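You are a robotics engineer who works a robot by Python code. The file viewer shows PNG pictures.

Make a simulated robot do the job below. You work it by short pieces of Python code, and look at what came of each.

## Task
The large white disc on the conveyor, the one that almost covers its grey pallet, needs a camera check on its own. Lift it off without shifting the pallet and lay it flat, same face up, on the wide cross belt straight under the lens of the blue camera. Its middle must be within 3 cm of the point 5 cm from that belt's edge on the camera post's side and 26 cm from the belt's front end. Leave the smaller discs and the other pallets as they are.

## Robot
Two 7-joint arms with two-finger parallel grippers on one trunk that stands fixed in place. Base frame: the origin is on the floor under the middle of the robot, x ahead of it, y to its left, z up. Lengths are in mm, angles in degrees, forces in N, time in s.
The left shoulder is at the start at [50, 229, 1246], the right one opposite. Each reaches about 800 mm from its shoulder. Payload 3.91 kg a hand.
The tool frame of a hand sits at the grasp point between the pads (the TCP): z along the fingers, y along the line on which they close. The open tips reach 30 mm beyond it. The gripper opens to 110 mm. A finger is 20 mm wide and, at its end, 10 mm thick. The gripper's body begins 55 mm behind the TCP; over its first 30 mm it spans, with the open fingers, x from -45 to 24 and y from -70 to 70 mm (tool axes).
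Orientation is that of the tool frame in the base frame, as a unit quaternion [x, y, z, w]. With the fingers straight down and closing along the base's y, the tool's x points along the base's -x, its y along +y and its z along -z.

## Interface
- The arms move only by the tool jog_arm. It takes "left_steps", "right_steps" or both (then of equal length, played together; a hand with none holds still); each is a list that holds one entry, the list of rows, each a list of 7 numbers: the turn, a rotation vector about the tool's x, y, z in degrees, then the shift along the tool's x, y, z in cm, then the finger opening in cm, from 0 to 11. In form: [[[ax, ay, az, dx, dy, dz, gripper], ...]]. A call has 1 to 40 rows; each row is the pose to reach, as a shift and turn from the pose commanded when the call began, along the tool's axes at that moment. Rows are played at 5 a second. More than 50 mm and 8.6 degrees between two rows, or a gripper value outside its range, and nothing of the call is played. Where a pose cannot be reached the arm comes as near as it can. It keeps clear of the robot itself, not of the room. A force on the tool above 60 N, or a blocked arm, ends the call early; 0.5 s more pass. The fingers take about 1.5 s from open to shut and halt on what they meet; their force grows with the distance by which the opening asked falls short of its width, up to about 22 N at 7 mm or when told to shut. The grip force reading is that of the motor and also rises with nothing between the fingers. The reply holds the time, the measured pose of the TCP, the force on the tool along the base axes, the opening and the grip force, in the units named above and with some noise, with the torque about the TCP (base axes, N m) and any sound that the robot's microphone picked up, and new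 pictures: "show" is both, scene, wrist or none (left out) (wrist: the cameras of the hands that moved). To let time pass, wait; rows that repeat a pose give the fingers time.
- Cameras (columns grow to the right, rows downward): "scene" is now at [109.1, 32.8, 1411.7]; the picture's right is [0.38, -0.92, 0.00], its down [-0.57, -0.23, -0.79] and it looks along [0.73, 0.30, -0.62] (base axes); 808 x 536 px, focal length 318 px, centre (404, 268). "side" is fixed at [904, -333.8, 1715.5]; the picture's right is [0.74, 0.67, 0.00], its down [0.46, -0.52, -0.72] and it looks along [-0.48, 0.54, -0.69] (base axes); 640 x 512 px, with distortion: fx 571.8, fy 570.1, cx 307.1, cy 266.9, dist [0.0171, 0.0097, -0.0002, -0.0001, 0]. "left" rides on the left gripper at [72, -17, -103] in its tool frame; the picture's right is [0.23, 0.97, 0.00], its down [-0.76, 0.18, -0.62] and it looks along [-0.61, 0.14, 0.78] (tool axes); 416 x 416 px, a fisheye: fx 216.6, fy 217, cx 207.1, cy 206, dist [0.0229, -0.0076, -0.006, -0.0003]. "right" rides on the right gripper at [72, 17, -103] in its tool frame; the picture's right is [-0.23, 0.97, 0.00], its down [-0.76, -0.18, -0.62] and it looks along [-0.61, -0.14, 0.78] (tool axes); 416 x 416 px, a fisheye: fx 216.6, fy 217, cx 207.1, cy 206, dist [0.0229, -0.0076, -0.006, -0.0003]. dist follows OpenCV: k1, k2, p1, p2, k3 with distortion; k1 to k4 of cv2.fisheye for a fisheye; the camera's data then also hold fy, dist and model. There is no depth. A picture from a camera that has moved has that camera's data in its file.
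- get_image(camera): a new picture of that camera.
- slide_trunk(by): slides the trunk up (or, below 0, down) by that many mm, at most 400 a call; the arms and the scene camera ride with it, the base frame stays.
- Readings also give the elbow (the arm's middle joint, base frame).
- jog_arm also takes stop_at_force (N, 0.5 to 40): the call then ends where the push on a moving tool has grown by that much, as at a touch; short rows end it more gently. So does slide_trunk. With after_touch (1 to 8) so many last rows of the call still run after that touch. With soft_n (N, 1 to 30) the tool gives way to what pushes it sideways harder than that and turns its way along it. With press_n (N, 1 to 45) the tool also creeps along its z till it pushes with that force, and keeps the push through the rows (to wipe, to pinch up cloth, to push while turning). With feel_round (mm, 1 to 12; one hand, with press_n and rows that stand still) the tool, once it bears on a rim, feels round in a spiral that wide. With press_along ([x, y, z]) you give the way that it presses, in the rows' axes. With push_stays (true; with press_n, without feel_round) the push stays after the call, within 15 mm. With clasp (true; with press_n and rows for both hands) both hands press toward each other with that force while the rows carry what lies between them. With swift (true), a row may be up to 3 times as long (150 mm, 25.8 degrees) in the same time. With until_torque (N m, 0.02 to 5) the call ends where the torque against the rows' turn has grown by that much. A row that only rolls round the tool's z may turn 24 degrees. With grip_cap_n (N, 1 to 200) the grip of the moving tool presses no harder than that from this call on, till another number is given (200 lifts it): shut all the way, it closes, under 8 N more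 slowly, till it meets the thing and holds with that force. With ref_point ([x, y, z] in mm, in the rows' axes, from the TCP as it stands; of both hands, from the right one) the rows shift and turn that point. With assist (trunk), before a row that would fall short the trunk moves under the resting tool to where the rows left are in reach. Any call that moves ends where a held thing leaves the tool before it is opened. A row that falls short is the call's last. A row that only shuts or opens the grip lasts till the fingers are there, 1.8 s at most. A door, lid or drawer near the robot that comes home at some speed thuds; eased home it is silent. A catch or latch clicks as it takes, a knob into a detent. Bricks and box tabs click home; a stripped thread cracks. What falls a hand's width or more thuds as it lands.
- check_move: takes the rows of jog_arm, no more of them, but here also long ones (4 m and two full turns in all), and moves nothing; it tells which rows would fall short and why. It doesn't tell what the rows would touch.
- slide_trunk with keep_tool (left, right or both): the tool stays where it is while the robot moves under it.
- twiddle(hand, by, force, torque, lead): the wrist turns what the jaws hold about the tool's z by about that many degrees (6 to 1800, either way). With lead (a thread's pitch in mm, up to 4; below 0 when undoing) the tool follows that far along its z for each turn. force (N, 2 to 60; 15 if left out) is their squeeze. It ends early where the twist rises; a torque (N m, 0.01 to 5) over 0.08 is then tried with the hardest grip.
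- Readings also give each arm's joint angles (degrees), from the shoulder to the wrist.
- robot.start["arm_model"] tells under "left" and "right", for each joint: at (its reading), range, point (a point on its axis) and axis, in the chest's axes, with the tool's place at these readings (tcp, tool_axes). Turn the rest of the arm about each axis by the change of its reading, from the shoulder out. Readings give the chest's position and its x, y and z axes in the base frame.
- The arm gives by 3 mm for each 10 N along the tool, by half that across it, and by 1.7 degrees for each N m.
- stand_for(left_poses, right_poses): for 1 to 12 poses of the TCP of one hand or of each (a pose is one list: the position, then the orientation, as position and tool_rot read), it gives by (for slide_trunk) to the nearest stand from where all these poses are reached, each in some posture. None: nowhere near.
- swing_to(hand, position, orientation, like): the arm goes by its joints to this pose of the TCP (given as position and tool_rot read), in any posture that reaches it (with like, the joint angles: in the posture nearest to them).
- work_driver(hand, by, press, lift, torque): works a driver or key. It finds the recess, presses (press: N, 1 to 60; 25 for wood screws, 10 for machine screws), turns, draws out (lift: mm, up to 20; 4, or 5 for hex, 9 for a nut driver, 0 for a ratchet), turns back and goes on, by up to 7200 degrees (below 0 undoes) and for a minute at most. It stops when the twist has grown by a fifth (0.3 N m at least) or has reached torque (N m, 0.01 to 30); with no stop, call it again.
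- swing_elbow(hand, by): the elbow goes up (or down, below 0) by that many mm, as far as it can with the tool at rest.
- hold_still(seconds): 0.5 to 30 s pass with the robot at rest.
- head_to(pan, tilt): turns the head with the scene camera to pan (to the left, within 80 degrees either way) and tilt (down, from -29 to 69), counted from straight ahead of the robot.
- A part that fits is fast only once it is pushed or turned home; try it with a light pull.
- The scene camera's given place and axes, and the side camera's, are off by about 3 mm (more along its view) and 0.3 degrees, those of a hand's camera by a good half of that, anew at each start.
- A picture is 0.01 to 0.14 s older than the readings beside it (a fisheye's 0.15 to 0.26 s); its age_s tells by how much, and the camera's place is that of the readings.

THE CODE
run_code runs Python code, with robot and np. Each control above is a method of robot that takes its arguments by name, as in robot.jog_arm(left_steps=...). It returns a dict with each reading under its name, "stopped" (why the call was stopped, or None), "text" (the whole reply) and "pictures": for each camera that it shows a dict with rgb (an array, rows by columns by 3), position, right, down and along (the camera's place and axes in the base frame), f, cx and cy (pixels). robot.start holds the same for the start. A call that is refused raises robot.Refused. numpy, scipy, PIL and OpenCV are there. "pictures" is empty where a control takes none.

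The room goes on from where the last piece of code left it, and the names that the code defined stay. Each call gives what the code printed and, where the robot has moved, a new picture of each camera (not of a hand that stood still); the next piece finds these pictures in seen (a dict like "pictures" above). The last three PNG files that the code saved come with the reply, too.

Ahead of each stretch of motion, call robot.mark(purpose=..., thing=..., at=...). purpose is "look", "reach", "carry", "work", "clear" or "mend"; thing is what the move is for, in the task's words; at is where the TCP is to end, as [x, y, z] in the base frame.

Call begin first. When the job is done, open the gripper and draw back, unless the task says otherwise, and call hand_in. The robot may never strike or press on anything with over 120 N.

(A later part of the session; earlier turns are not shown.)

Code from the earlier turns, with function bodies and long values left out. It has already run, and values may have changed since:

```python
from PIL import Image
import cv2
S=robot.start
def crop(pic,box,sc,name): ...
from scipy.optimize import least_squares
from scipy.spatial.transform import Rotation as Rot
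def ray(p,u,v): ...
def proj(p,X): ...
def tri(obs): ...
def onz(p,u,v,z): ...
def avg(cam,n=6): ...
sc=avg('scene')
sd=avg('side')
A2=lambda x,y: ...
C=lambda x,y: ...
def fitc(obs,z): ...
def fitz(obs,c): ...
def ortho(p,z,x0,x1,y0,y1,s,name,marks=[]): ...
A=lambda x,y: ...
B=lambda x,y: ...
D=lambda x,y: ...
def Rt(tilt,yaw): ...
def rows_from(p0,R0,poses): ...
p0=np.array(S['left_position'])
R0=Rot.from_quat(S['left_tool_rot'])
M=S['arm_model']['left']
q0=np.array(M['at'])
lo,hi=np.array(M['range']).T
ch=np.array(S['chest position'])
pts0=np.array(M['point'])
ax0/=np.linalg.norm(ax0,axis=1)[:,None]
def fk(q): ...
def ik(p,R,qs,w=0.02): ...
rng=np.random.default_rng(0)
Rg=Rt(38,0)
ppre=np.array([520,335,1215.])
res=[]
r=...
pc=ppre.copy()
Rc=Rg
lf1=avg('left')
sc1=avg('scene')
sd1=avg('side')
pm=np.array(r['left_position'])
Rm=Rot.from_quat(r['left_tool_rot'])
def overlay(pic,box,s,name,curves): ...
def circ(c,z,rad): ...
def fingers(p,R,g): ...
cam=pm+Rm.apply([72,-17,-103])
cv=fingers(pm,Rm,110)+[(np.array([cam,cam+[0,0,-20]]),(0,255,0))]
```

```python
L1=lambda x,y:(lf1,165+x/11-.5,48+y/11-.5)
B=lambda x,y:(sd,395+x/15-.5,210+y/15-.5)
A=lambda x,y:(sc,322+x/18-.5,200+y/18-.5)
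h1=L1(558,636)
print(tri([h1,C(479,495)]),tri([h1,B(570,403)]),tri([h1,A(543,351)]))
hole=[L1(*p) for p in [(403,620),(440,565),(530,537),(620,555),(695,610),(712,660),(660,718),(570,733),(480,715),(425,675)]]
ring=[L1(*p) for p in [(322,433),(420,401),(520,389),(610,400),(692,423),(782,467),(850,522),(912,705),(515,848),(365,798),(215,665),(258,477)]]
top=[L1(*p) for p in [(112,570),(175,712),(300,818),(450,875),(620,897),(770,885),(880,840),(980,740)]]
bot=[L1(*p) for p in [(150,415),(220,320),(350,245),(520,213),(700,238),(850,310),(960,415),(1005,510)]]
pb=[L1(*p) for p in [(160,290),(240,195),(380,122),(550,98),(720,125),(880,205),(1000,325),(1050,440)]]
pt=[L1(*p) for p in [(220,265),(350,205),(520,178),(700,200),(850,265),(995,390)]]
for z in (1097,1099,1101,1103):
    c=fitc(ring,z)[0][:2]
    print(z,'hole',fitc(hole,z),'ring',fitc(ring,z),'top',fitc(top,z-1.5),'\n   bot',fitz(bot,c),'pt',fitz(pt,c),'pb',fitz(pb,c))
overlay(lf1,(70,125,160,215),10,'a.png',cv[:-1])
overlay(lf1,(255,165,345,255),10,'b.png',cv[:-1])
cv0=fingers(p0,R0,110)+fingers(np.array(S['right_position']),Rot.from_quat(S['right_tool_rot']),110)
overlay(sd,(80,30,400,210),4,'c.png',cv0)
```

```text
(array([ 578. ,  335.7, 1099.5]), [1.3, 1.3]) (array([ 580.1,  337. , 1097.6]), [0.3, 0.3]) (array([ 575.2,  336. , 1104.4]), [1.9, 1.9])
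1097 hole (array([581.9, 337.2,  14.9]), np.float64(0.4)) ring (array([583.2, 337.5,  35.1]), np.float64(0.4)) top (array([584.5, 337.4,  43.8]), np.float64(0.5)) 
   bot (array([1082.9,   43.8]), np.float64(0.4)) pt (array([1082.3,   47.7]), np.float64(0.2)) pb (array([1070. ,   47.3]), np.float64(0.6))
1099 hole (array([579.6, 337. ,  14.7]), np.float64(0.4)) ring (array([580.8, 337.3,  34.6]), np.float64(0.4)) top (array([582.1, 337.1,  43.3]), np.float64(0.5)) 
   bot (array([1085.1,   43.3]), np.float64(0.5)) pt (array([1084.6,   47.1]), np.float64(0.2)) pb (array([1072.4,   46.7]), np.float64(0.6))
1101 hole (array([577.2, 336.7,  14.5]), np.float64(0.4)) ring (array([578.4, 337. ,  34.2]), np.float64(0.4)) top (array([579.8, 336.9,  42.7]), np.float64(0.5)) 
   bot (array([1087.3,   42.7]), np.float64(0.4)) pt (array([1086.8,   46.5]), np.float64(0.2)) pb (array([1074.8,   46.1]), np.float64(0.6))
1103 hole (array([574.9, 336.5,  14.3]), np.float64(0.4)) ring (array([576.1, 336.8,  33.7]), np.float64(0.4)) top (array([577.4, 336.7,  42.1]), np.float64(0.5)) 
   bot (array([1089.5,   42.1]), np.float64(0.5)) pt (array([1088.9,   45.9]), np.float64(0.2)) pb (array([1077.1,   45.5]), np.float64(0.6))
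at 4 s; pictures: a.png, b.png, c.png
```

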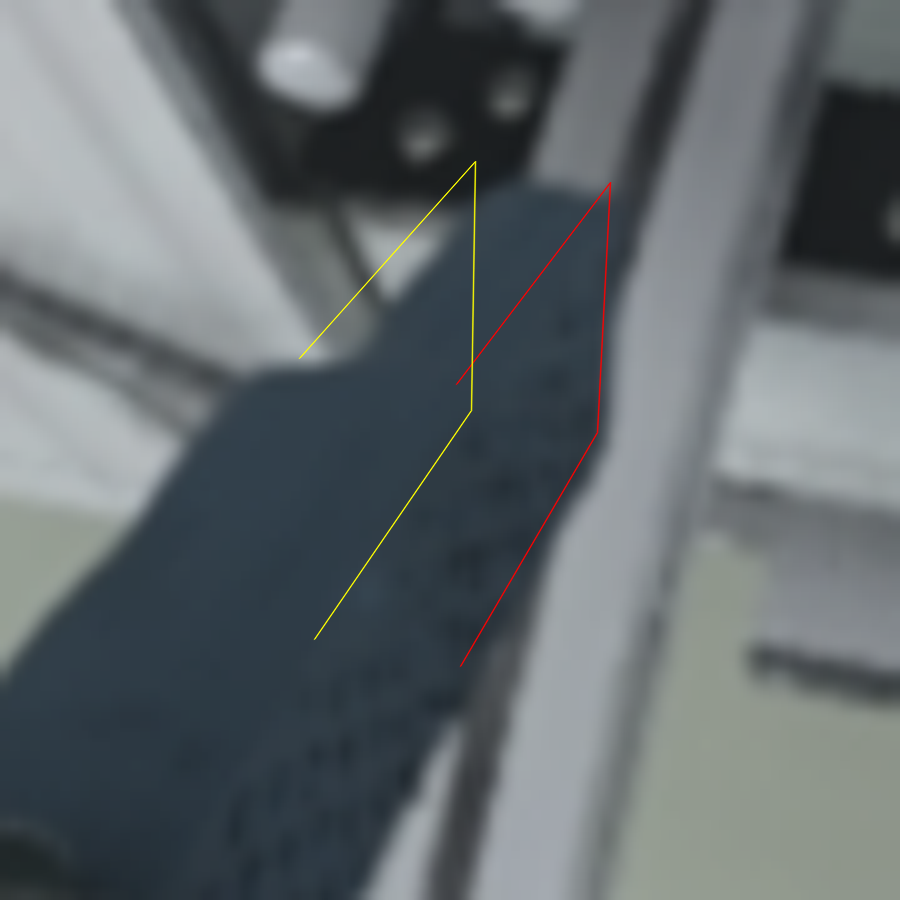

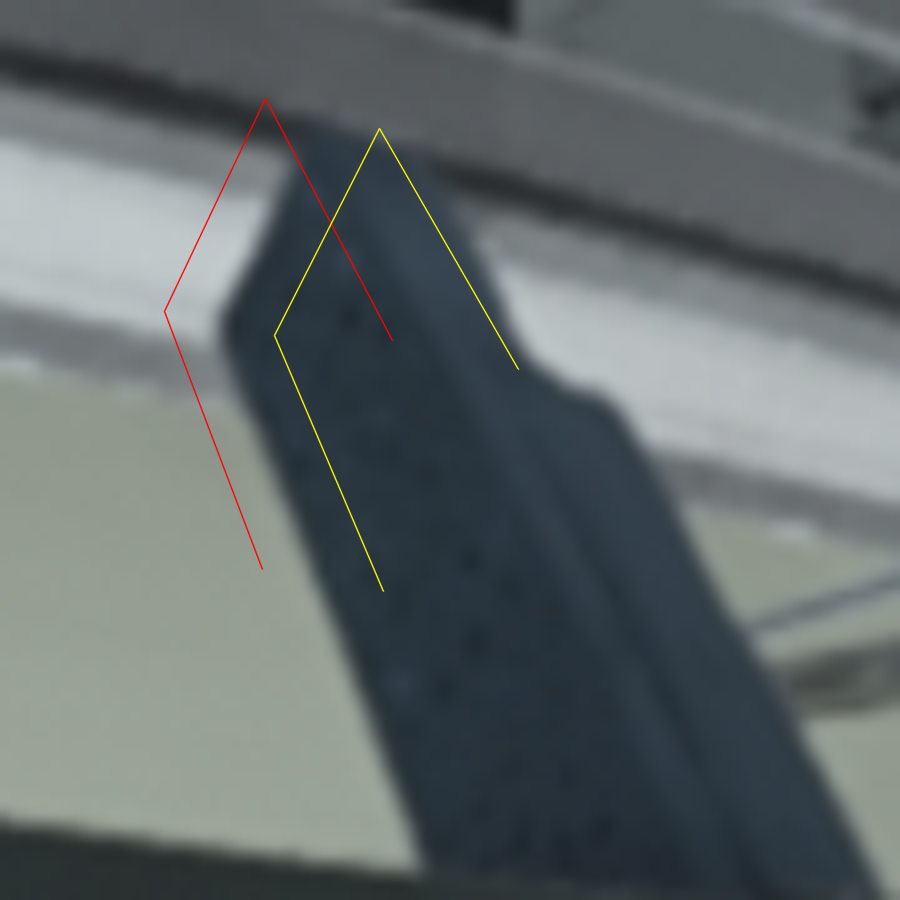

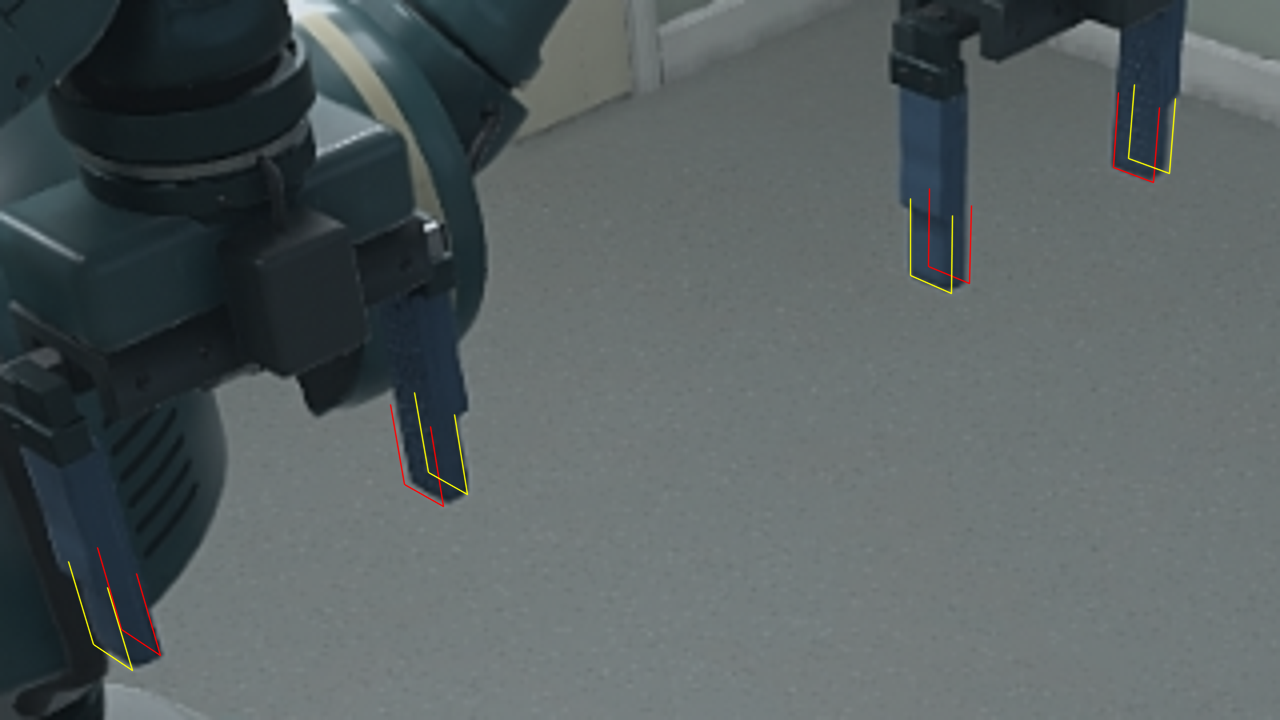

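```python
from scipy.spatial.transform import Slerp
from scipy.interpolate import PchipInterpolator
def ease(n): 
    s=np.arange(1,n+1)/n;return s*s*(3-2*s)
def state(r): return np.array(r['left_position']),Rot.from_quat(r['left_tool_rot'])
pc=np.array([521.5,334,1215.]);Rc=Rg;R36=Rt(36,0)
pt_=np.array([570,334.3,1128.]);sl=Slerp([0,1],Rot.concatenate([Rc,R36]))
poses=[(pc+(pt_-pc)*s,sl(s),11) for s in ease(8)]
robot.mark(purpose='reach',thing='large white disc',at=[570,334,1114])
r=robot.jog_arm(left_steps=rows_from(pc,Rc,poses));print(r['text'])
pc=pt_;Rc=R36
lf2=avg('left');sd2=avg('side');sc2=avg('scene');pm2,Rm2=state(r)
overlay(lf2,(100,110,320,240),6,'a.png',[])
overlay(sd2,(370,170,480,280),10,'b.png',fingers(pm2,Rm2,110))
overlay(sc2,(300,170,410,260),10,'c.png',fingers(pm2,Rm2,110))
```

```text
time: 6.0
left_position: [567.8, 335.3, 1127.4]
left_tool_rot: [0.002, 0.951, 0.0, 0.309]
left_contact_force: [-0.3, 0.4, 0.3]
left_moment: [0.03, -0.01, -0.02]
left_finger_gap: 110.1
left_grasp_force: 0.1
left_joint angles: [72.7, 61.1, -60.9, 100.4, 63.0, -75.7, 36.1]
left_elbow: [210.1, 493.5, 1202.2]
right_position: [350.8, -13.1, 1329.8]
right_tool_rot: [0.0, 1.0, 0.0, 0.0]
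right_contact_force: [-0.3, 0.0, 0.2]
right_moment: [0.03, 0.0, 0.0]
right_finger_gap: 110.2
right_grasp_force: 0.1
right_joint angles: [116.7, 13.1, -69.8, 89.1, -61.7, 114.2, -93.0]
right_elbow: [317.8, -281.7, 1388.4]
left joints allow a turn about the tool's z of: [210.0, -140.0]
trunk travel left (down, up): [-466.0, 37.0]
chest position: [0.7, 0.5, 1244.4]
chest axes: [[1.0, 0.0, 0.0], [0.0, 1.0, 0.0001], [0.0, -0.0001, 1.0]]
head pan, tilt: [22.4, 38.0]
at 6 s; pictures: scene, left, side, a.png, b.png, c.png
```

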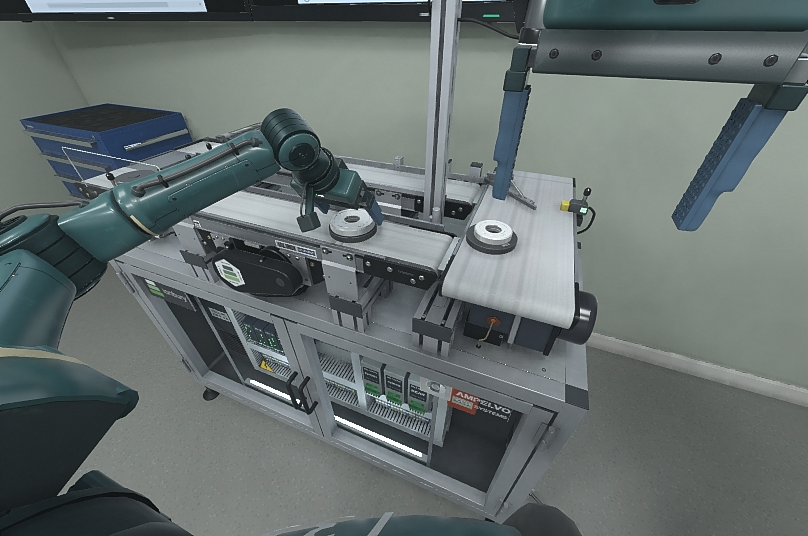

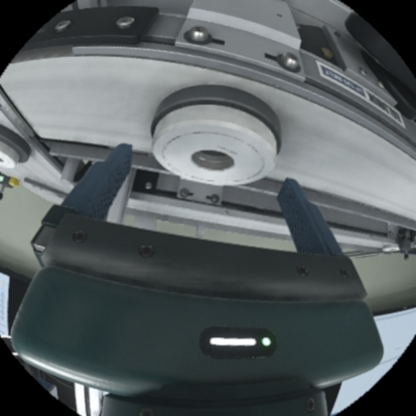

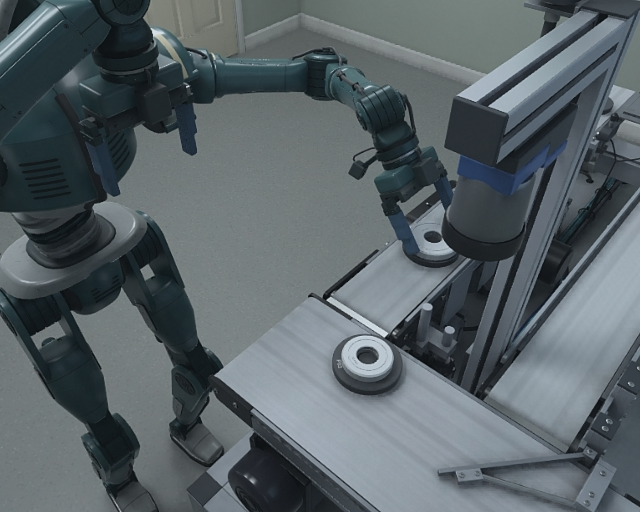

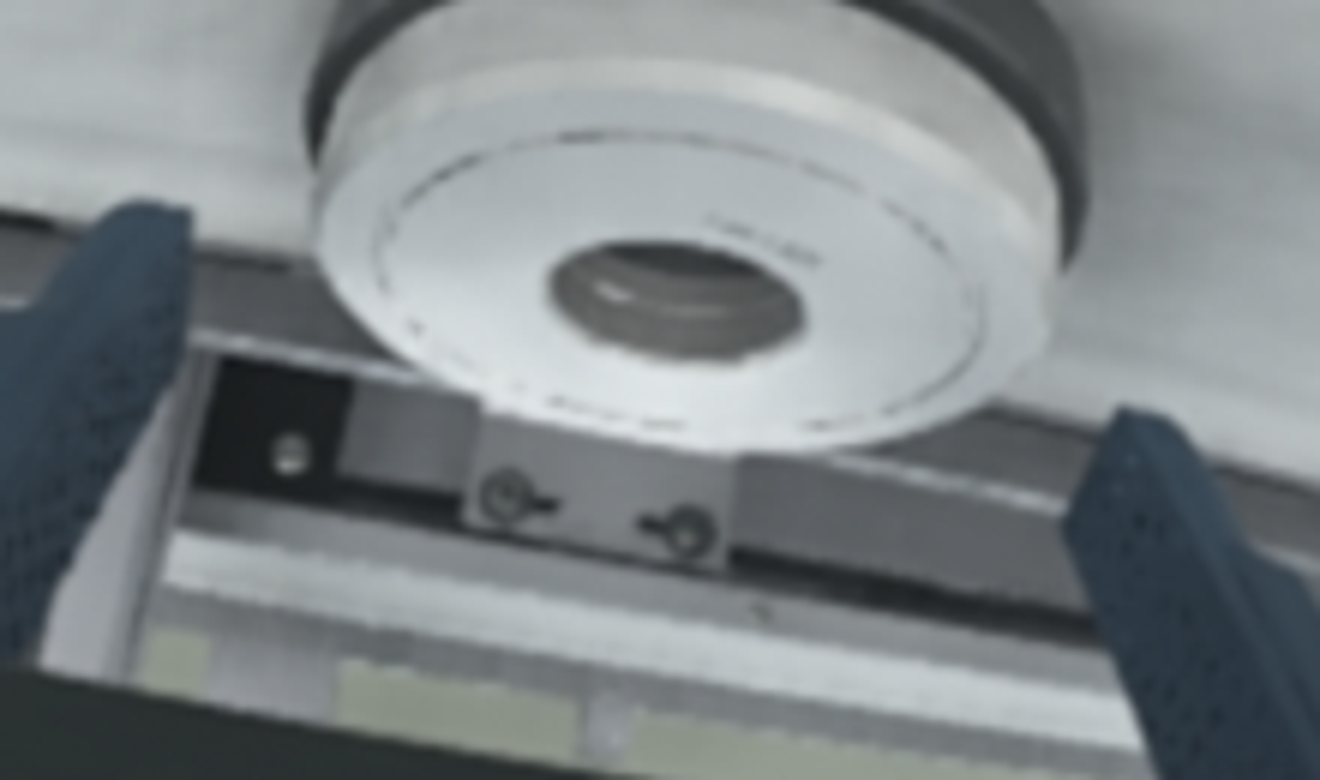

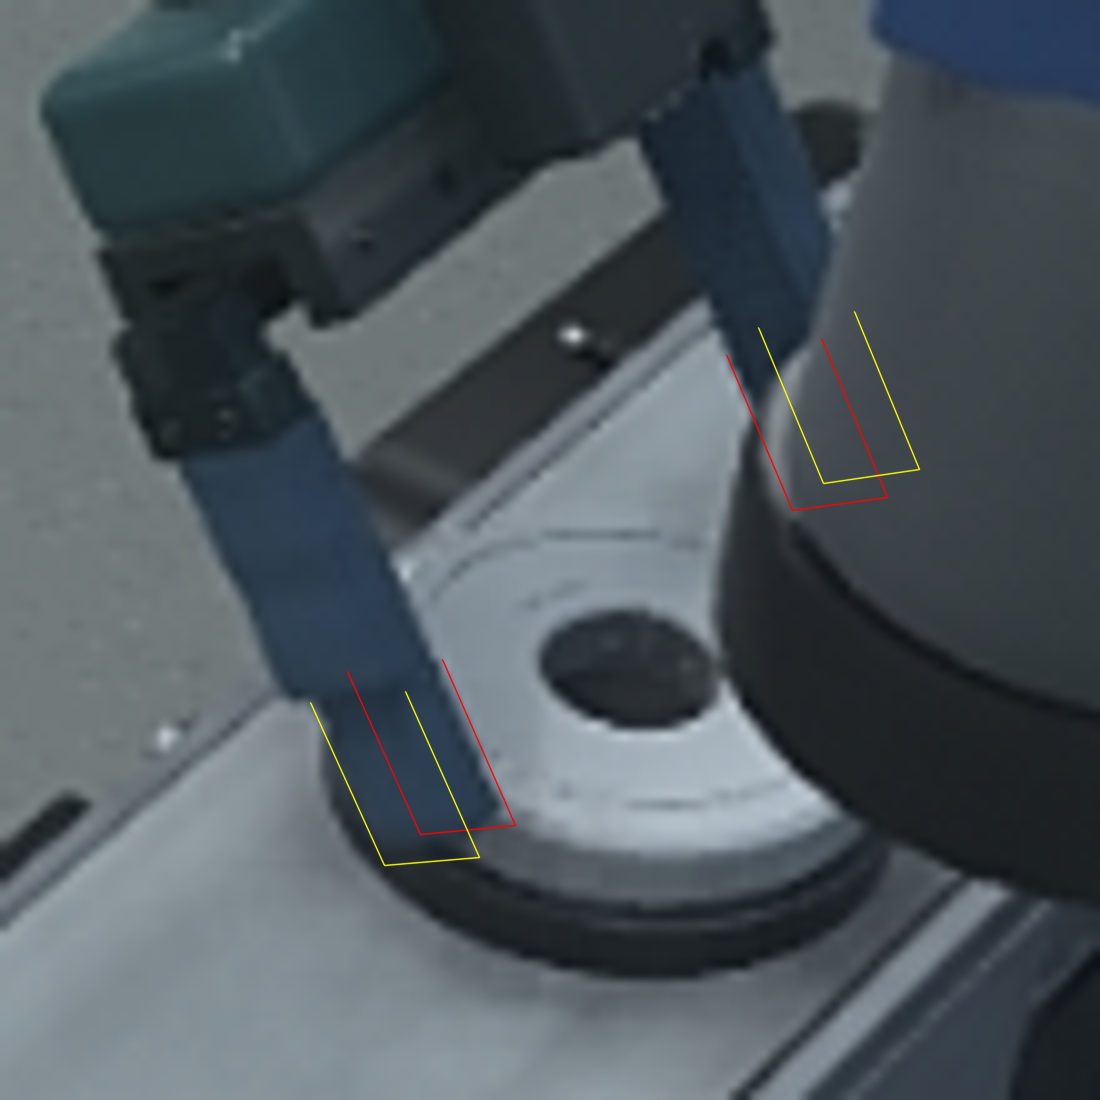

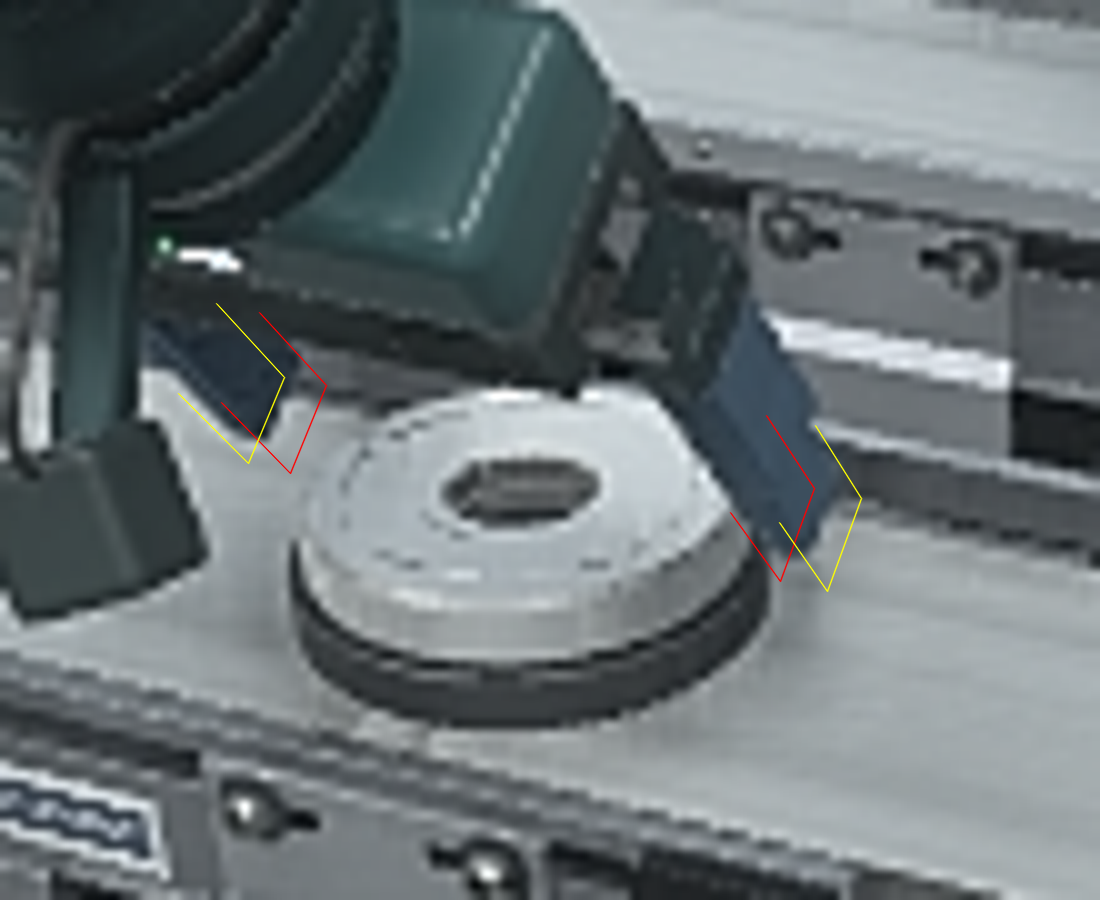

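```python
L2=lambda x,y:(lf2,100+x/6-.5,110+y/6-.5)
ring2=[L2(*p) for p in [(382,240),(440,177),(520,145),(600,135),(720,143),(830,177),(905,218),(945,255),(982,320),(945,380),(885,413),(820,426),(660,424),(565,403),(415,325)]]
def f(q): return np.r_[[np.hypot(*(onz(*o,q[2])[:2]-q[:2]))-q[3] for o in ring+ring2]]
s=least_squares(f,[582,337,1098,35]);print(s.x,np.abs(s.fun).max())
for z in (1096,1097,1098,1099): print(z,fitc(ring2,z))
# seen fingertip corners against predicted, as offsets across the ray
def off(o,X):
    a,d=ray(*o);return a+d*((X-a)@d)-X
T=lambda x,y,z:pm2+Rm2.apply([x,y,z])
SD=lambda x,y:(sd2,370+x/10-.5,170+y/10-.5);SC=lambda x,y:(sc2,300+x/10-.5,170+y/10-.5)
oL=np.array([off(L2(194,207),T(10,-55,30)),off(L2(184,372),T(-10,-55,30)),off(L2(1120,403),T(10,55,30)),off(L2(1061,524),T(-10,55,30))])
oC=np.array([off(SC(265,445),T(10,55,30)),off(SC(302,360),T(-10,55,30)),off(SC(838,477),T(-10,-65,30)),off(SC(805,565),T(10,-65,30))])
oD=np.array([off(SD(503,812),T(-10,-55,30)),off(SD(383,850),T(10,-65,30))])
print(oL,oC,oD,sep='\n')
rs=[]
a=lf2['position'];d=np.r_[fitc(ring2,1097.5)[0][:2],1097.5]-a;rs.append((a-oL.mean(0),d/np.linalg.norm(d)))
a,d=ray(*SC(521,490));rs.append((a-oC.mean(0),d));a,d=ray(*SD(629,668));rs.append((a-oD.mean(0),d))
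Am=sum(np.eye(3)-np.outer(d,d) for a,d in rs);b=sum((np.eye(3)-np.outer(d,d))@a for a,d in rs);X=np.linalg.solve(Am,b)
print('disc top centre',X,[np.linalg.norm(np.cross(X-a,d)).round(1) for a,d in rs],'low corner',T(10,0,30))
```

```text
[ 587.1  338.8 1093.7   35.9] 1.1242103200451652
1096 (array([582.5, 338.7,  34.7]), np.float64(0.6))
1097 (array([580.7, 338.4,  34.2]), np.float64(0.6))
1098 (array([578.8, 338.1,  33.7]), np.float64(0.6))
1099 (array([576.9, 337.9,  33.2]), np.float64(0.6))
[[ 0.2  1.8 -0.6]
 [ 0.9  1.8  1. ]
 [-1.4  3.   0.6]
 [-1.8  3.3 -0.3]]
[[-0.2  4.9  5.4]
 [-0.4  4.6  5. ]
 [-0.1  4.6  3.6]
 [ 0.6  4.6  4.5]]
[[-2.5  0.   1.3]
 [-1.2  1.1  1.8]]
disc top centre [ 582.3  335.4 1096.6] [np.float64(0.7), np.float64(0.8), np.float64(0.3)] low corner [ 577.3  335.3 1097.3]
at 6 s; pictures: none, as the robot has not moved
```

```python
d=np.array([2.8,0.3,-13.]);pc=pm2.copy()
robot.mark(purpose='reach',thing='large white disc',at=[float(v) for v in (pc+d).round()])
poses=[(pc+d*s,Rc,g) for s,g in [(.35,10.7),(.8,10.3),(1,10.0),(1,9.4),(1,8.8),(1,7.5)]]
r=robot.jog_arm(left_steps=rows_from(pc,Rc,poses));print(r['text'])
pc=pc+d
lf3=avg('left');sd3=avg('side');sc3=avg('scene');pm3,Rm3=state(r)
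overlay(lf3,(100,90,320,240),6,'a.png',[])
overlay(sd3,(370,170,480,280),10,'b.png',[])
overlay(sc3,(300,170,410,260),10,'c.png',[])
```

```text
time: 7.5
left_position: [570.6, 334.4, 1114.4]
left_tool_rot: [0.002, 0.951, 0.0, 0.309]
left_contact_force: [0.0, 0.4, -0.9]
left_mean force: [0.24, -0.47, -0.24]
left_moment: [0.01, 0.0, -0.02]
left_finger_gap: 86.9
left_grasp_force: 22.0
left_joint angles: [71.3, 60.7, -61.3, 99.9, 61.9, -74.1, 36.4]
left_elbow: [209.7, 490.0, 1198.3]
right_position: [350.8, -13.1, 1329.7]
right_tool_rot: [0.0, 1.0, 0.0, 0.0]
right_contact_force: [-0.6, 0.4, 0.2]
right_mean force: [-0.28, 0.2, 0.16]
right_moment: [0.03, 0.0, -0.01]
right_finger_gap: 110.2
right_grasp_force: 0.1
right_joint angles: [116.7, 13.1, -69.8, 89.1, -61.7, 114.2, -93.0]
right_elbow: [317.8, -281.7, 1388.4]
left joints allow a turn about the tool's z of: [210.0, -140.0]
trunk travel left (down, up): [-466.0, 37.0]
chest position: [0.7, 0.6, 1244.4]
chest axes: [[1.0, 0.0, 0.0], [0.0, 1.0, 0.0], [0.0, 0.0, 1.0]]
head pan, tilt: [22.4, 38.0]
at 8 s; pictures: scene, left, side, a.png, b.png, c.png
```

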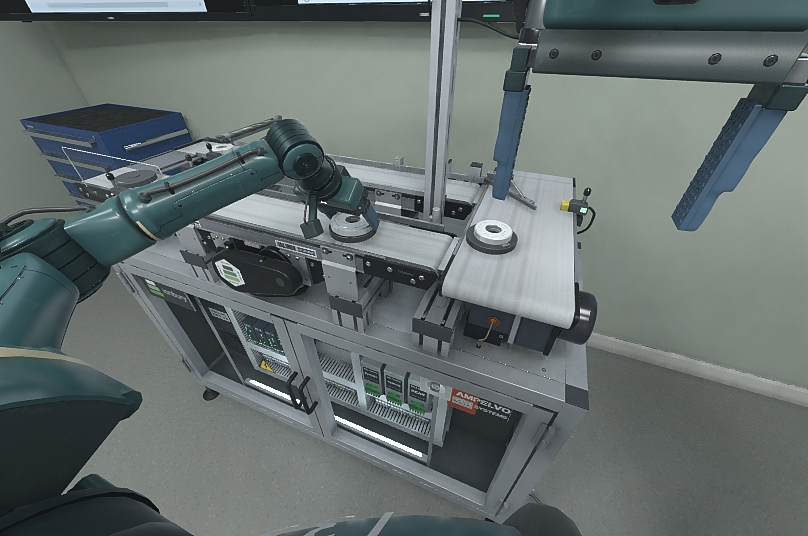

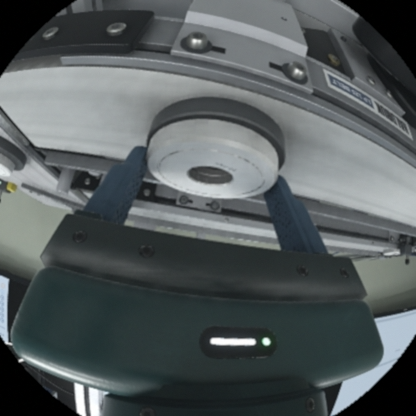

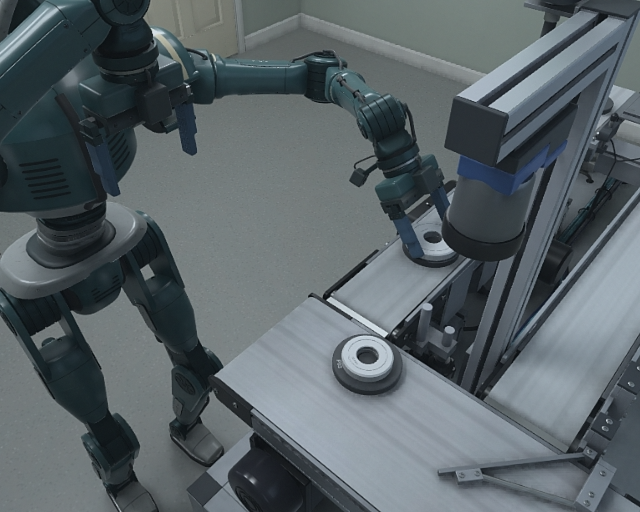

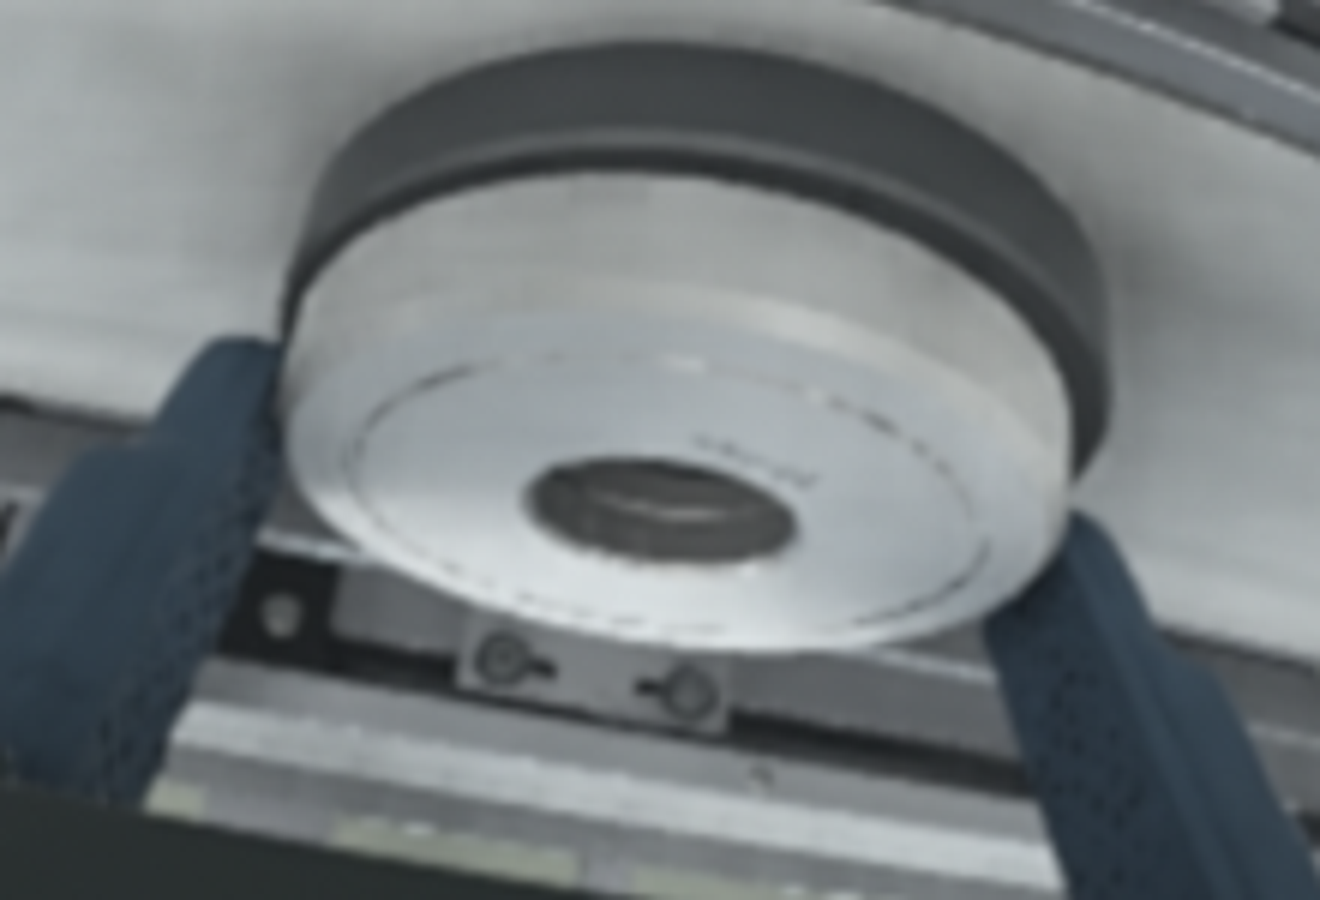

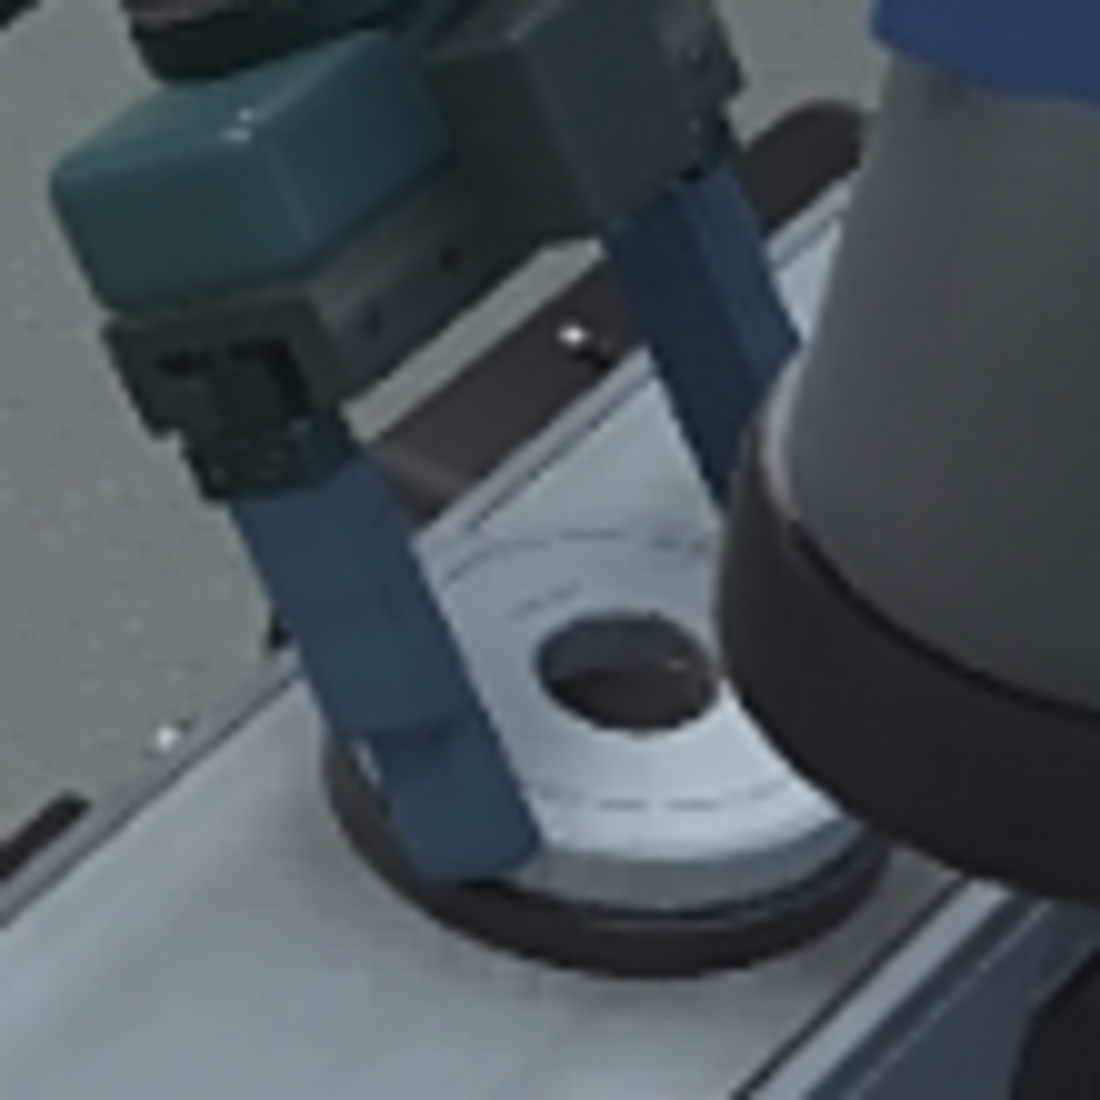

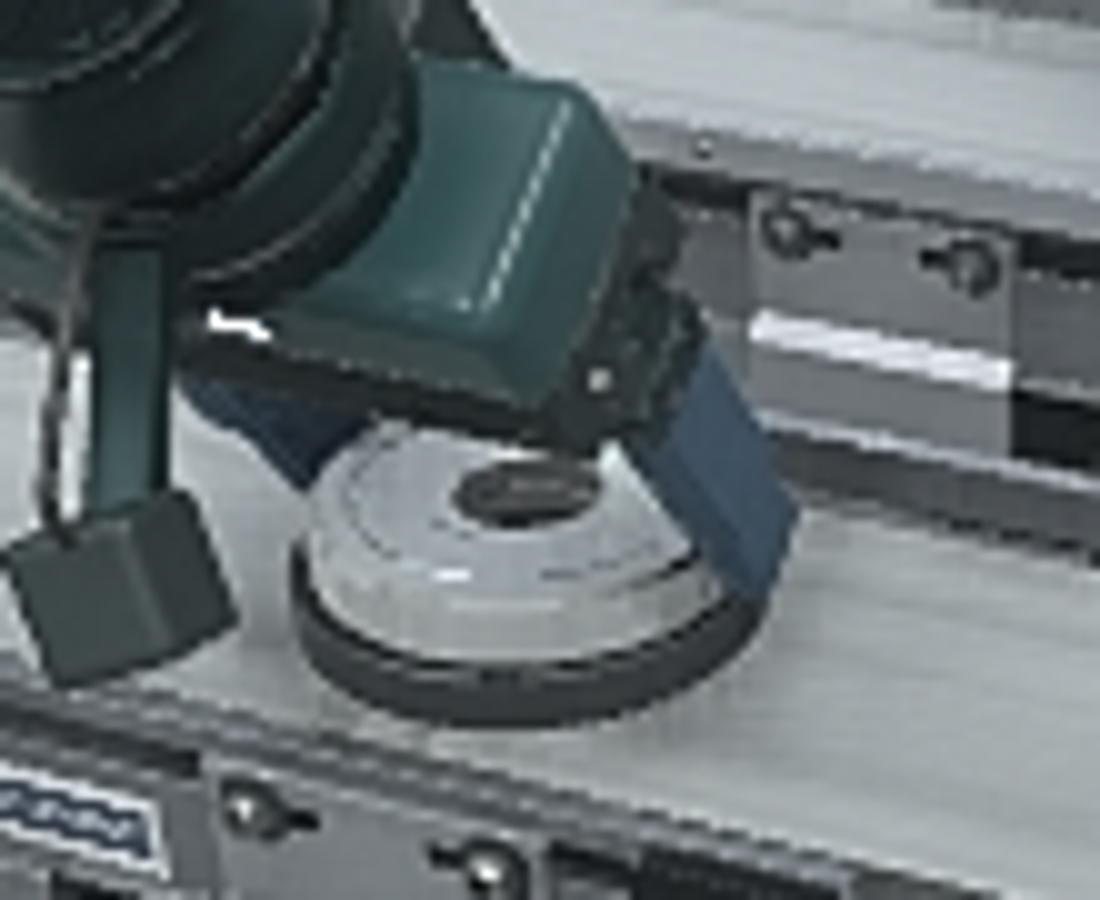

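```python
pgrasp=pm3.copy();pc=pm3.copy()
robot.mark(purpose='carry',thing='large white disc',at=[746,73,1102])
d=np.array([0,0,55.])
r=robot.jog_arm(left_steps=rows_from(pc,Rc,[(pc+d*s,Rc,7.5) for s in ease(6)]));print(r['text'])
pc=pc+d
lf4=avg('left');sd4=avg('side');sc4=avg('scene');pm4,Rm4=state(r)
overlay(lf4,(100,90,320,240),6,'a.png',[])
overlay(sd4,(370,170,480,280),10,'b.png',[])
overlay(sc4,(300,170,410,260),10,'c.png',[])
```

```text
time: 9.2
left_position: [571.3, 336.6, 1169.6]
left_tool_rot: [0.002, 0.951, 0.0, 0.309]
left_contact_force: [0.4, -0.8, -1.3]
left_moment: [0.03, 0.0, -0.01]
left_finger_gap: 87.0
left_grasp_force: 22.1
left_joint angles: [78.1, 59.3, -59.9, 97.8, 65.8, -80.6, 34.0]
left_elbow: [222.6, 484.8, 1221.5]
right_position: [350.9, -12.9, 1329.7]
right_tool_rot: [0.0, 1.0, 0.0, 0.0]
right_contact_force: [0.2, 0.3, -0.2]
right_moment: [-0.03, 0.0, 0.0]
right_finger_gap: 110.2
right_grasp_force: 0.1
right_joint angles: [116.6, 13.1, -69.9, 89.4, -61.8, 114.0, -92.9]
right_elbow: [321.6, -278.3, 1389.9]
left joints allow a turn about the tool's z of: [210.0, -140.0]
trunk travel left (down, up): [-466.0, 37.0]
chest position: [0.9, -0.5, 1246.0]
chest axes: [[1.0, 0.0, -0.0001], [0.0, 1.0, -0.0001], [0.0001, 0.0001, 1.0]]
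head pan, tilt: [22.4, 38.0]
at 9 s; pictures: scene, left, side, a.png, b.png, c.png
```

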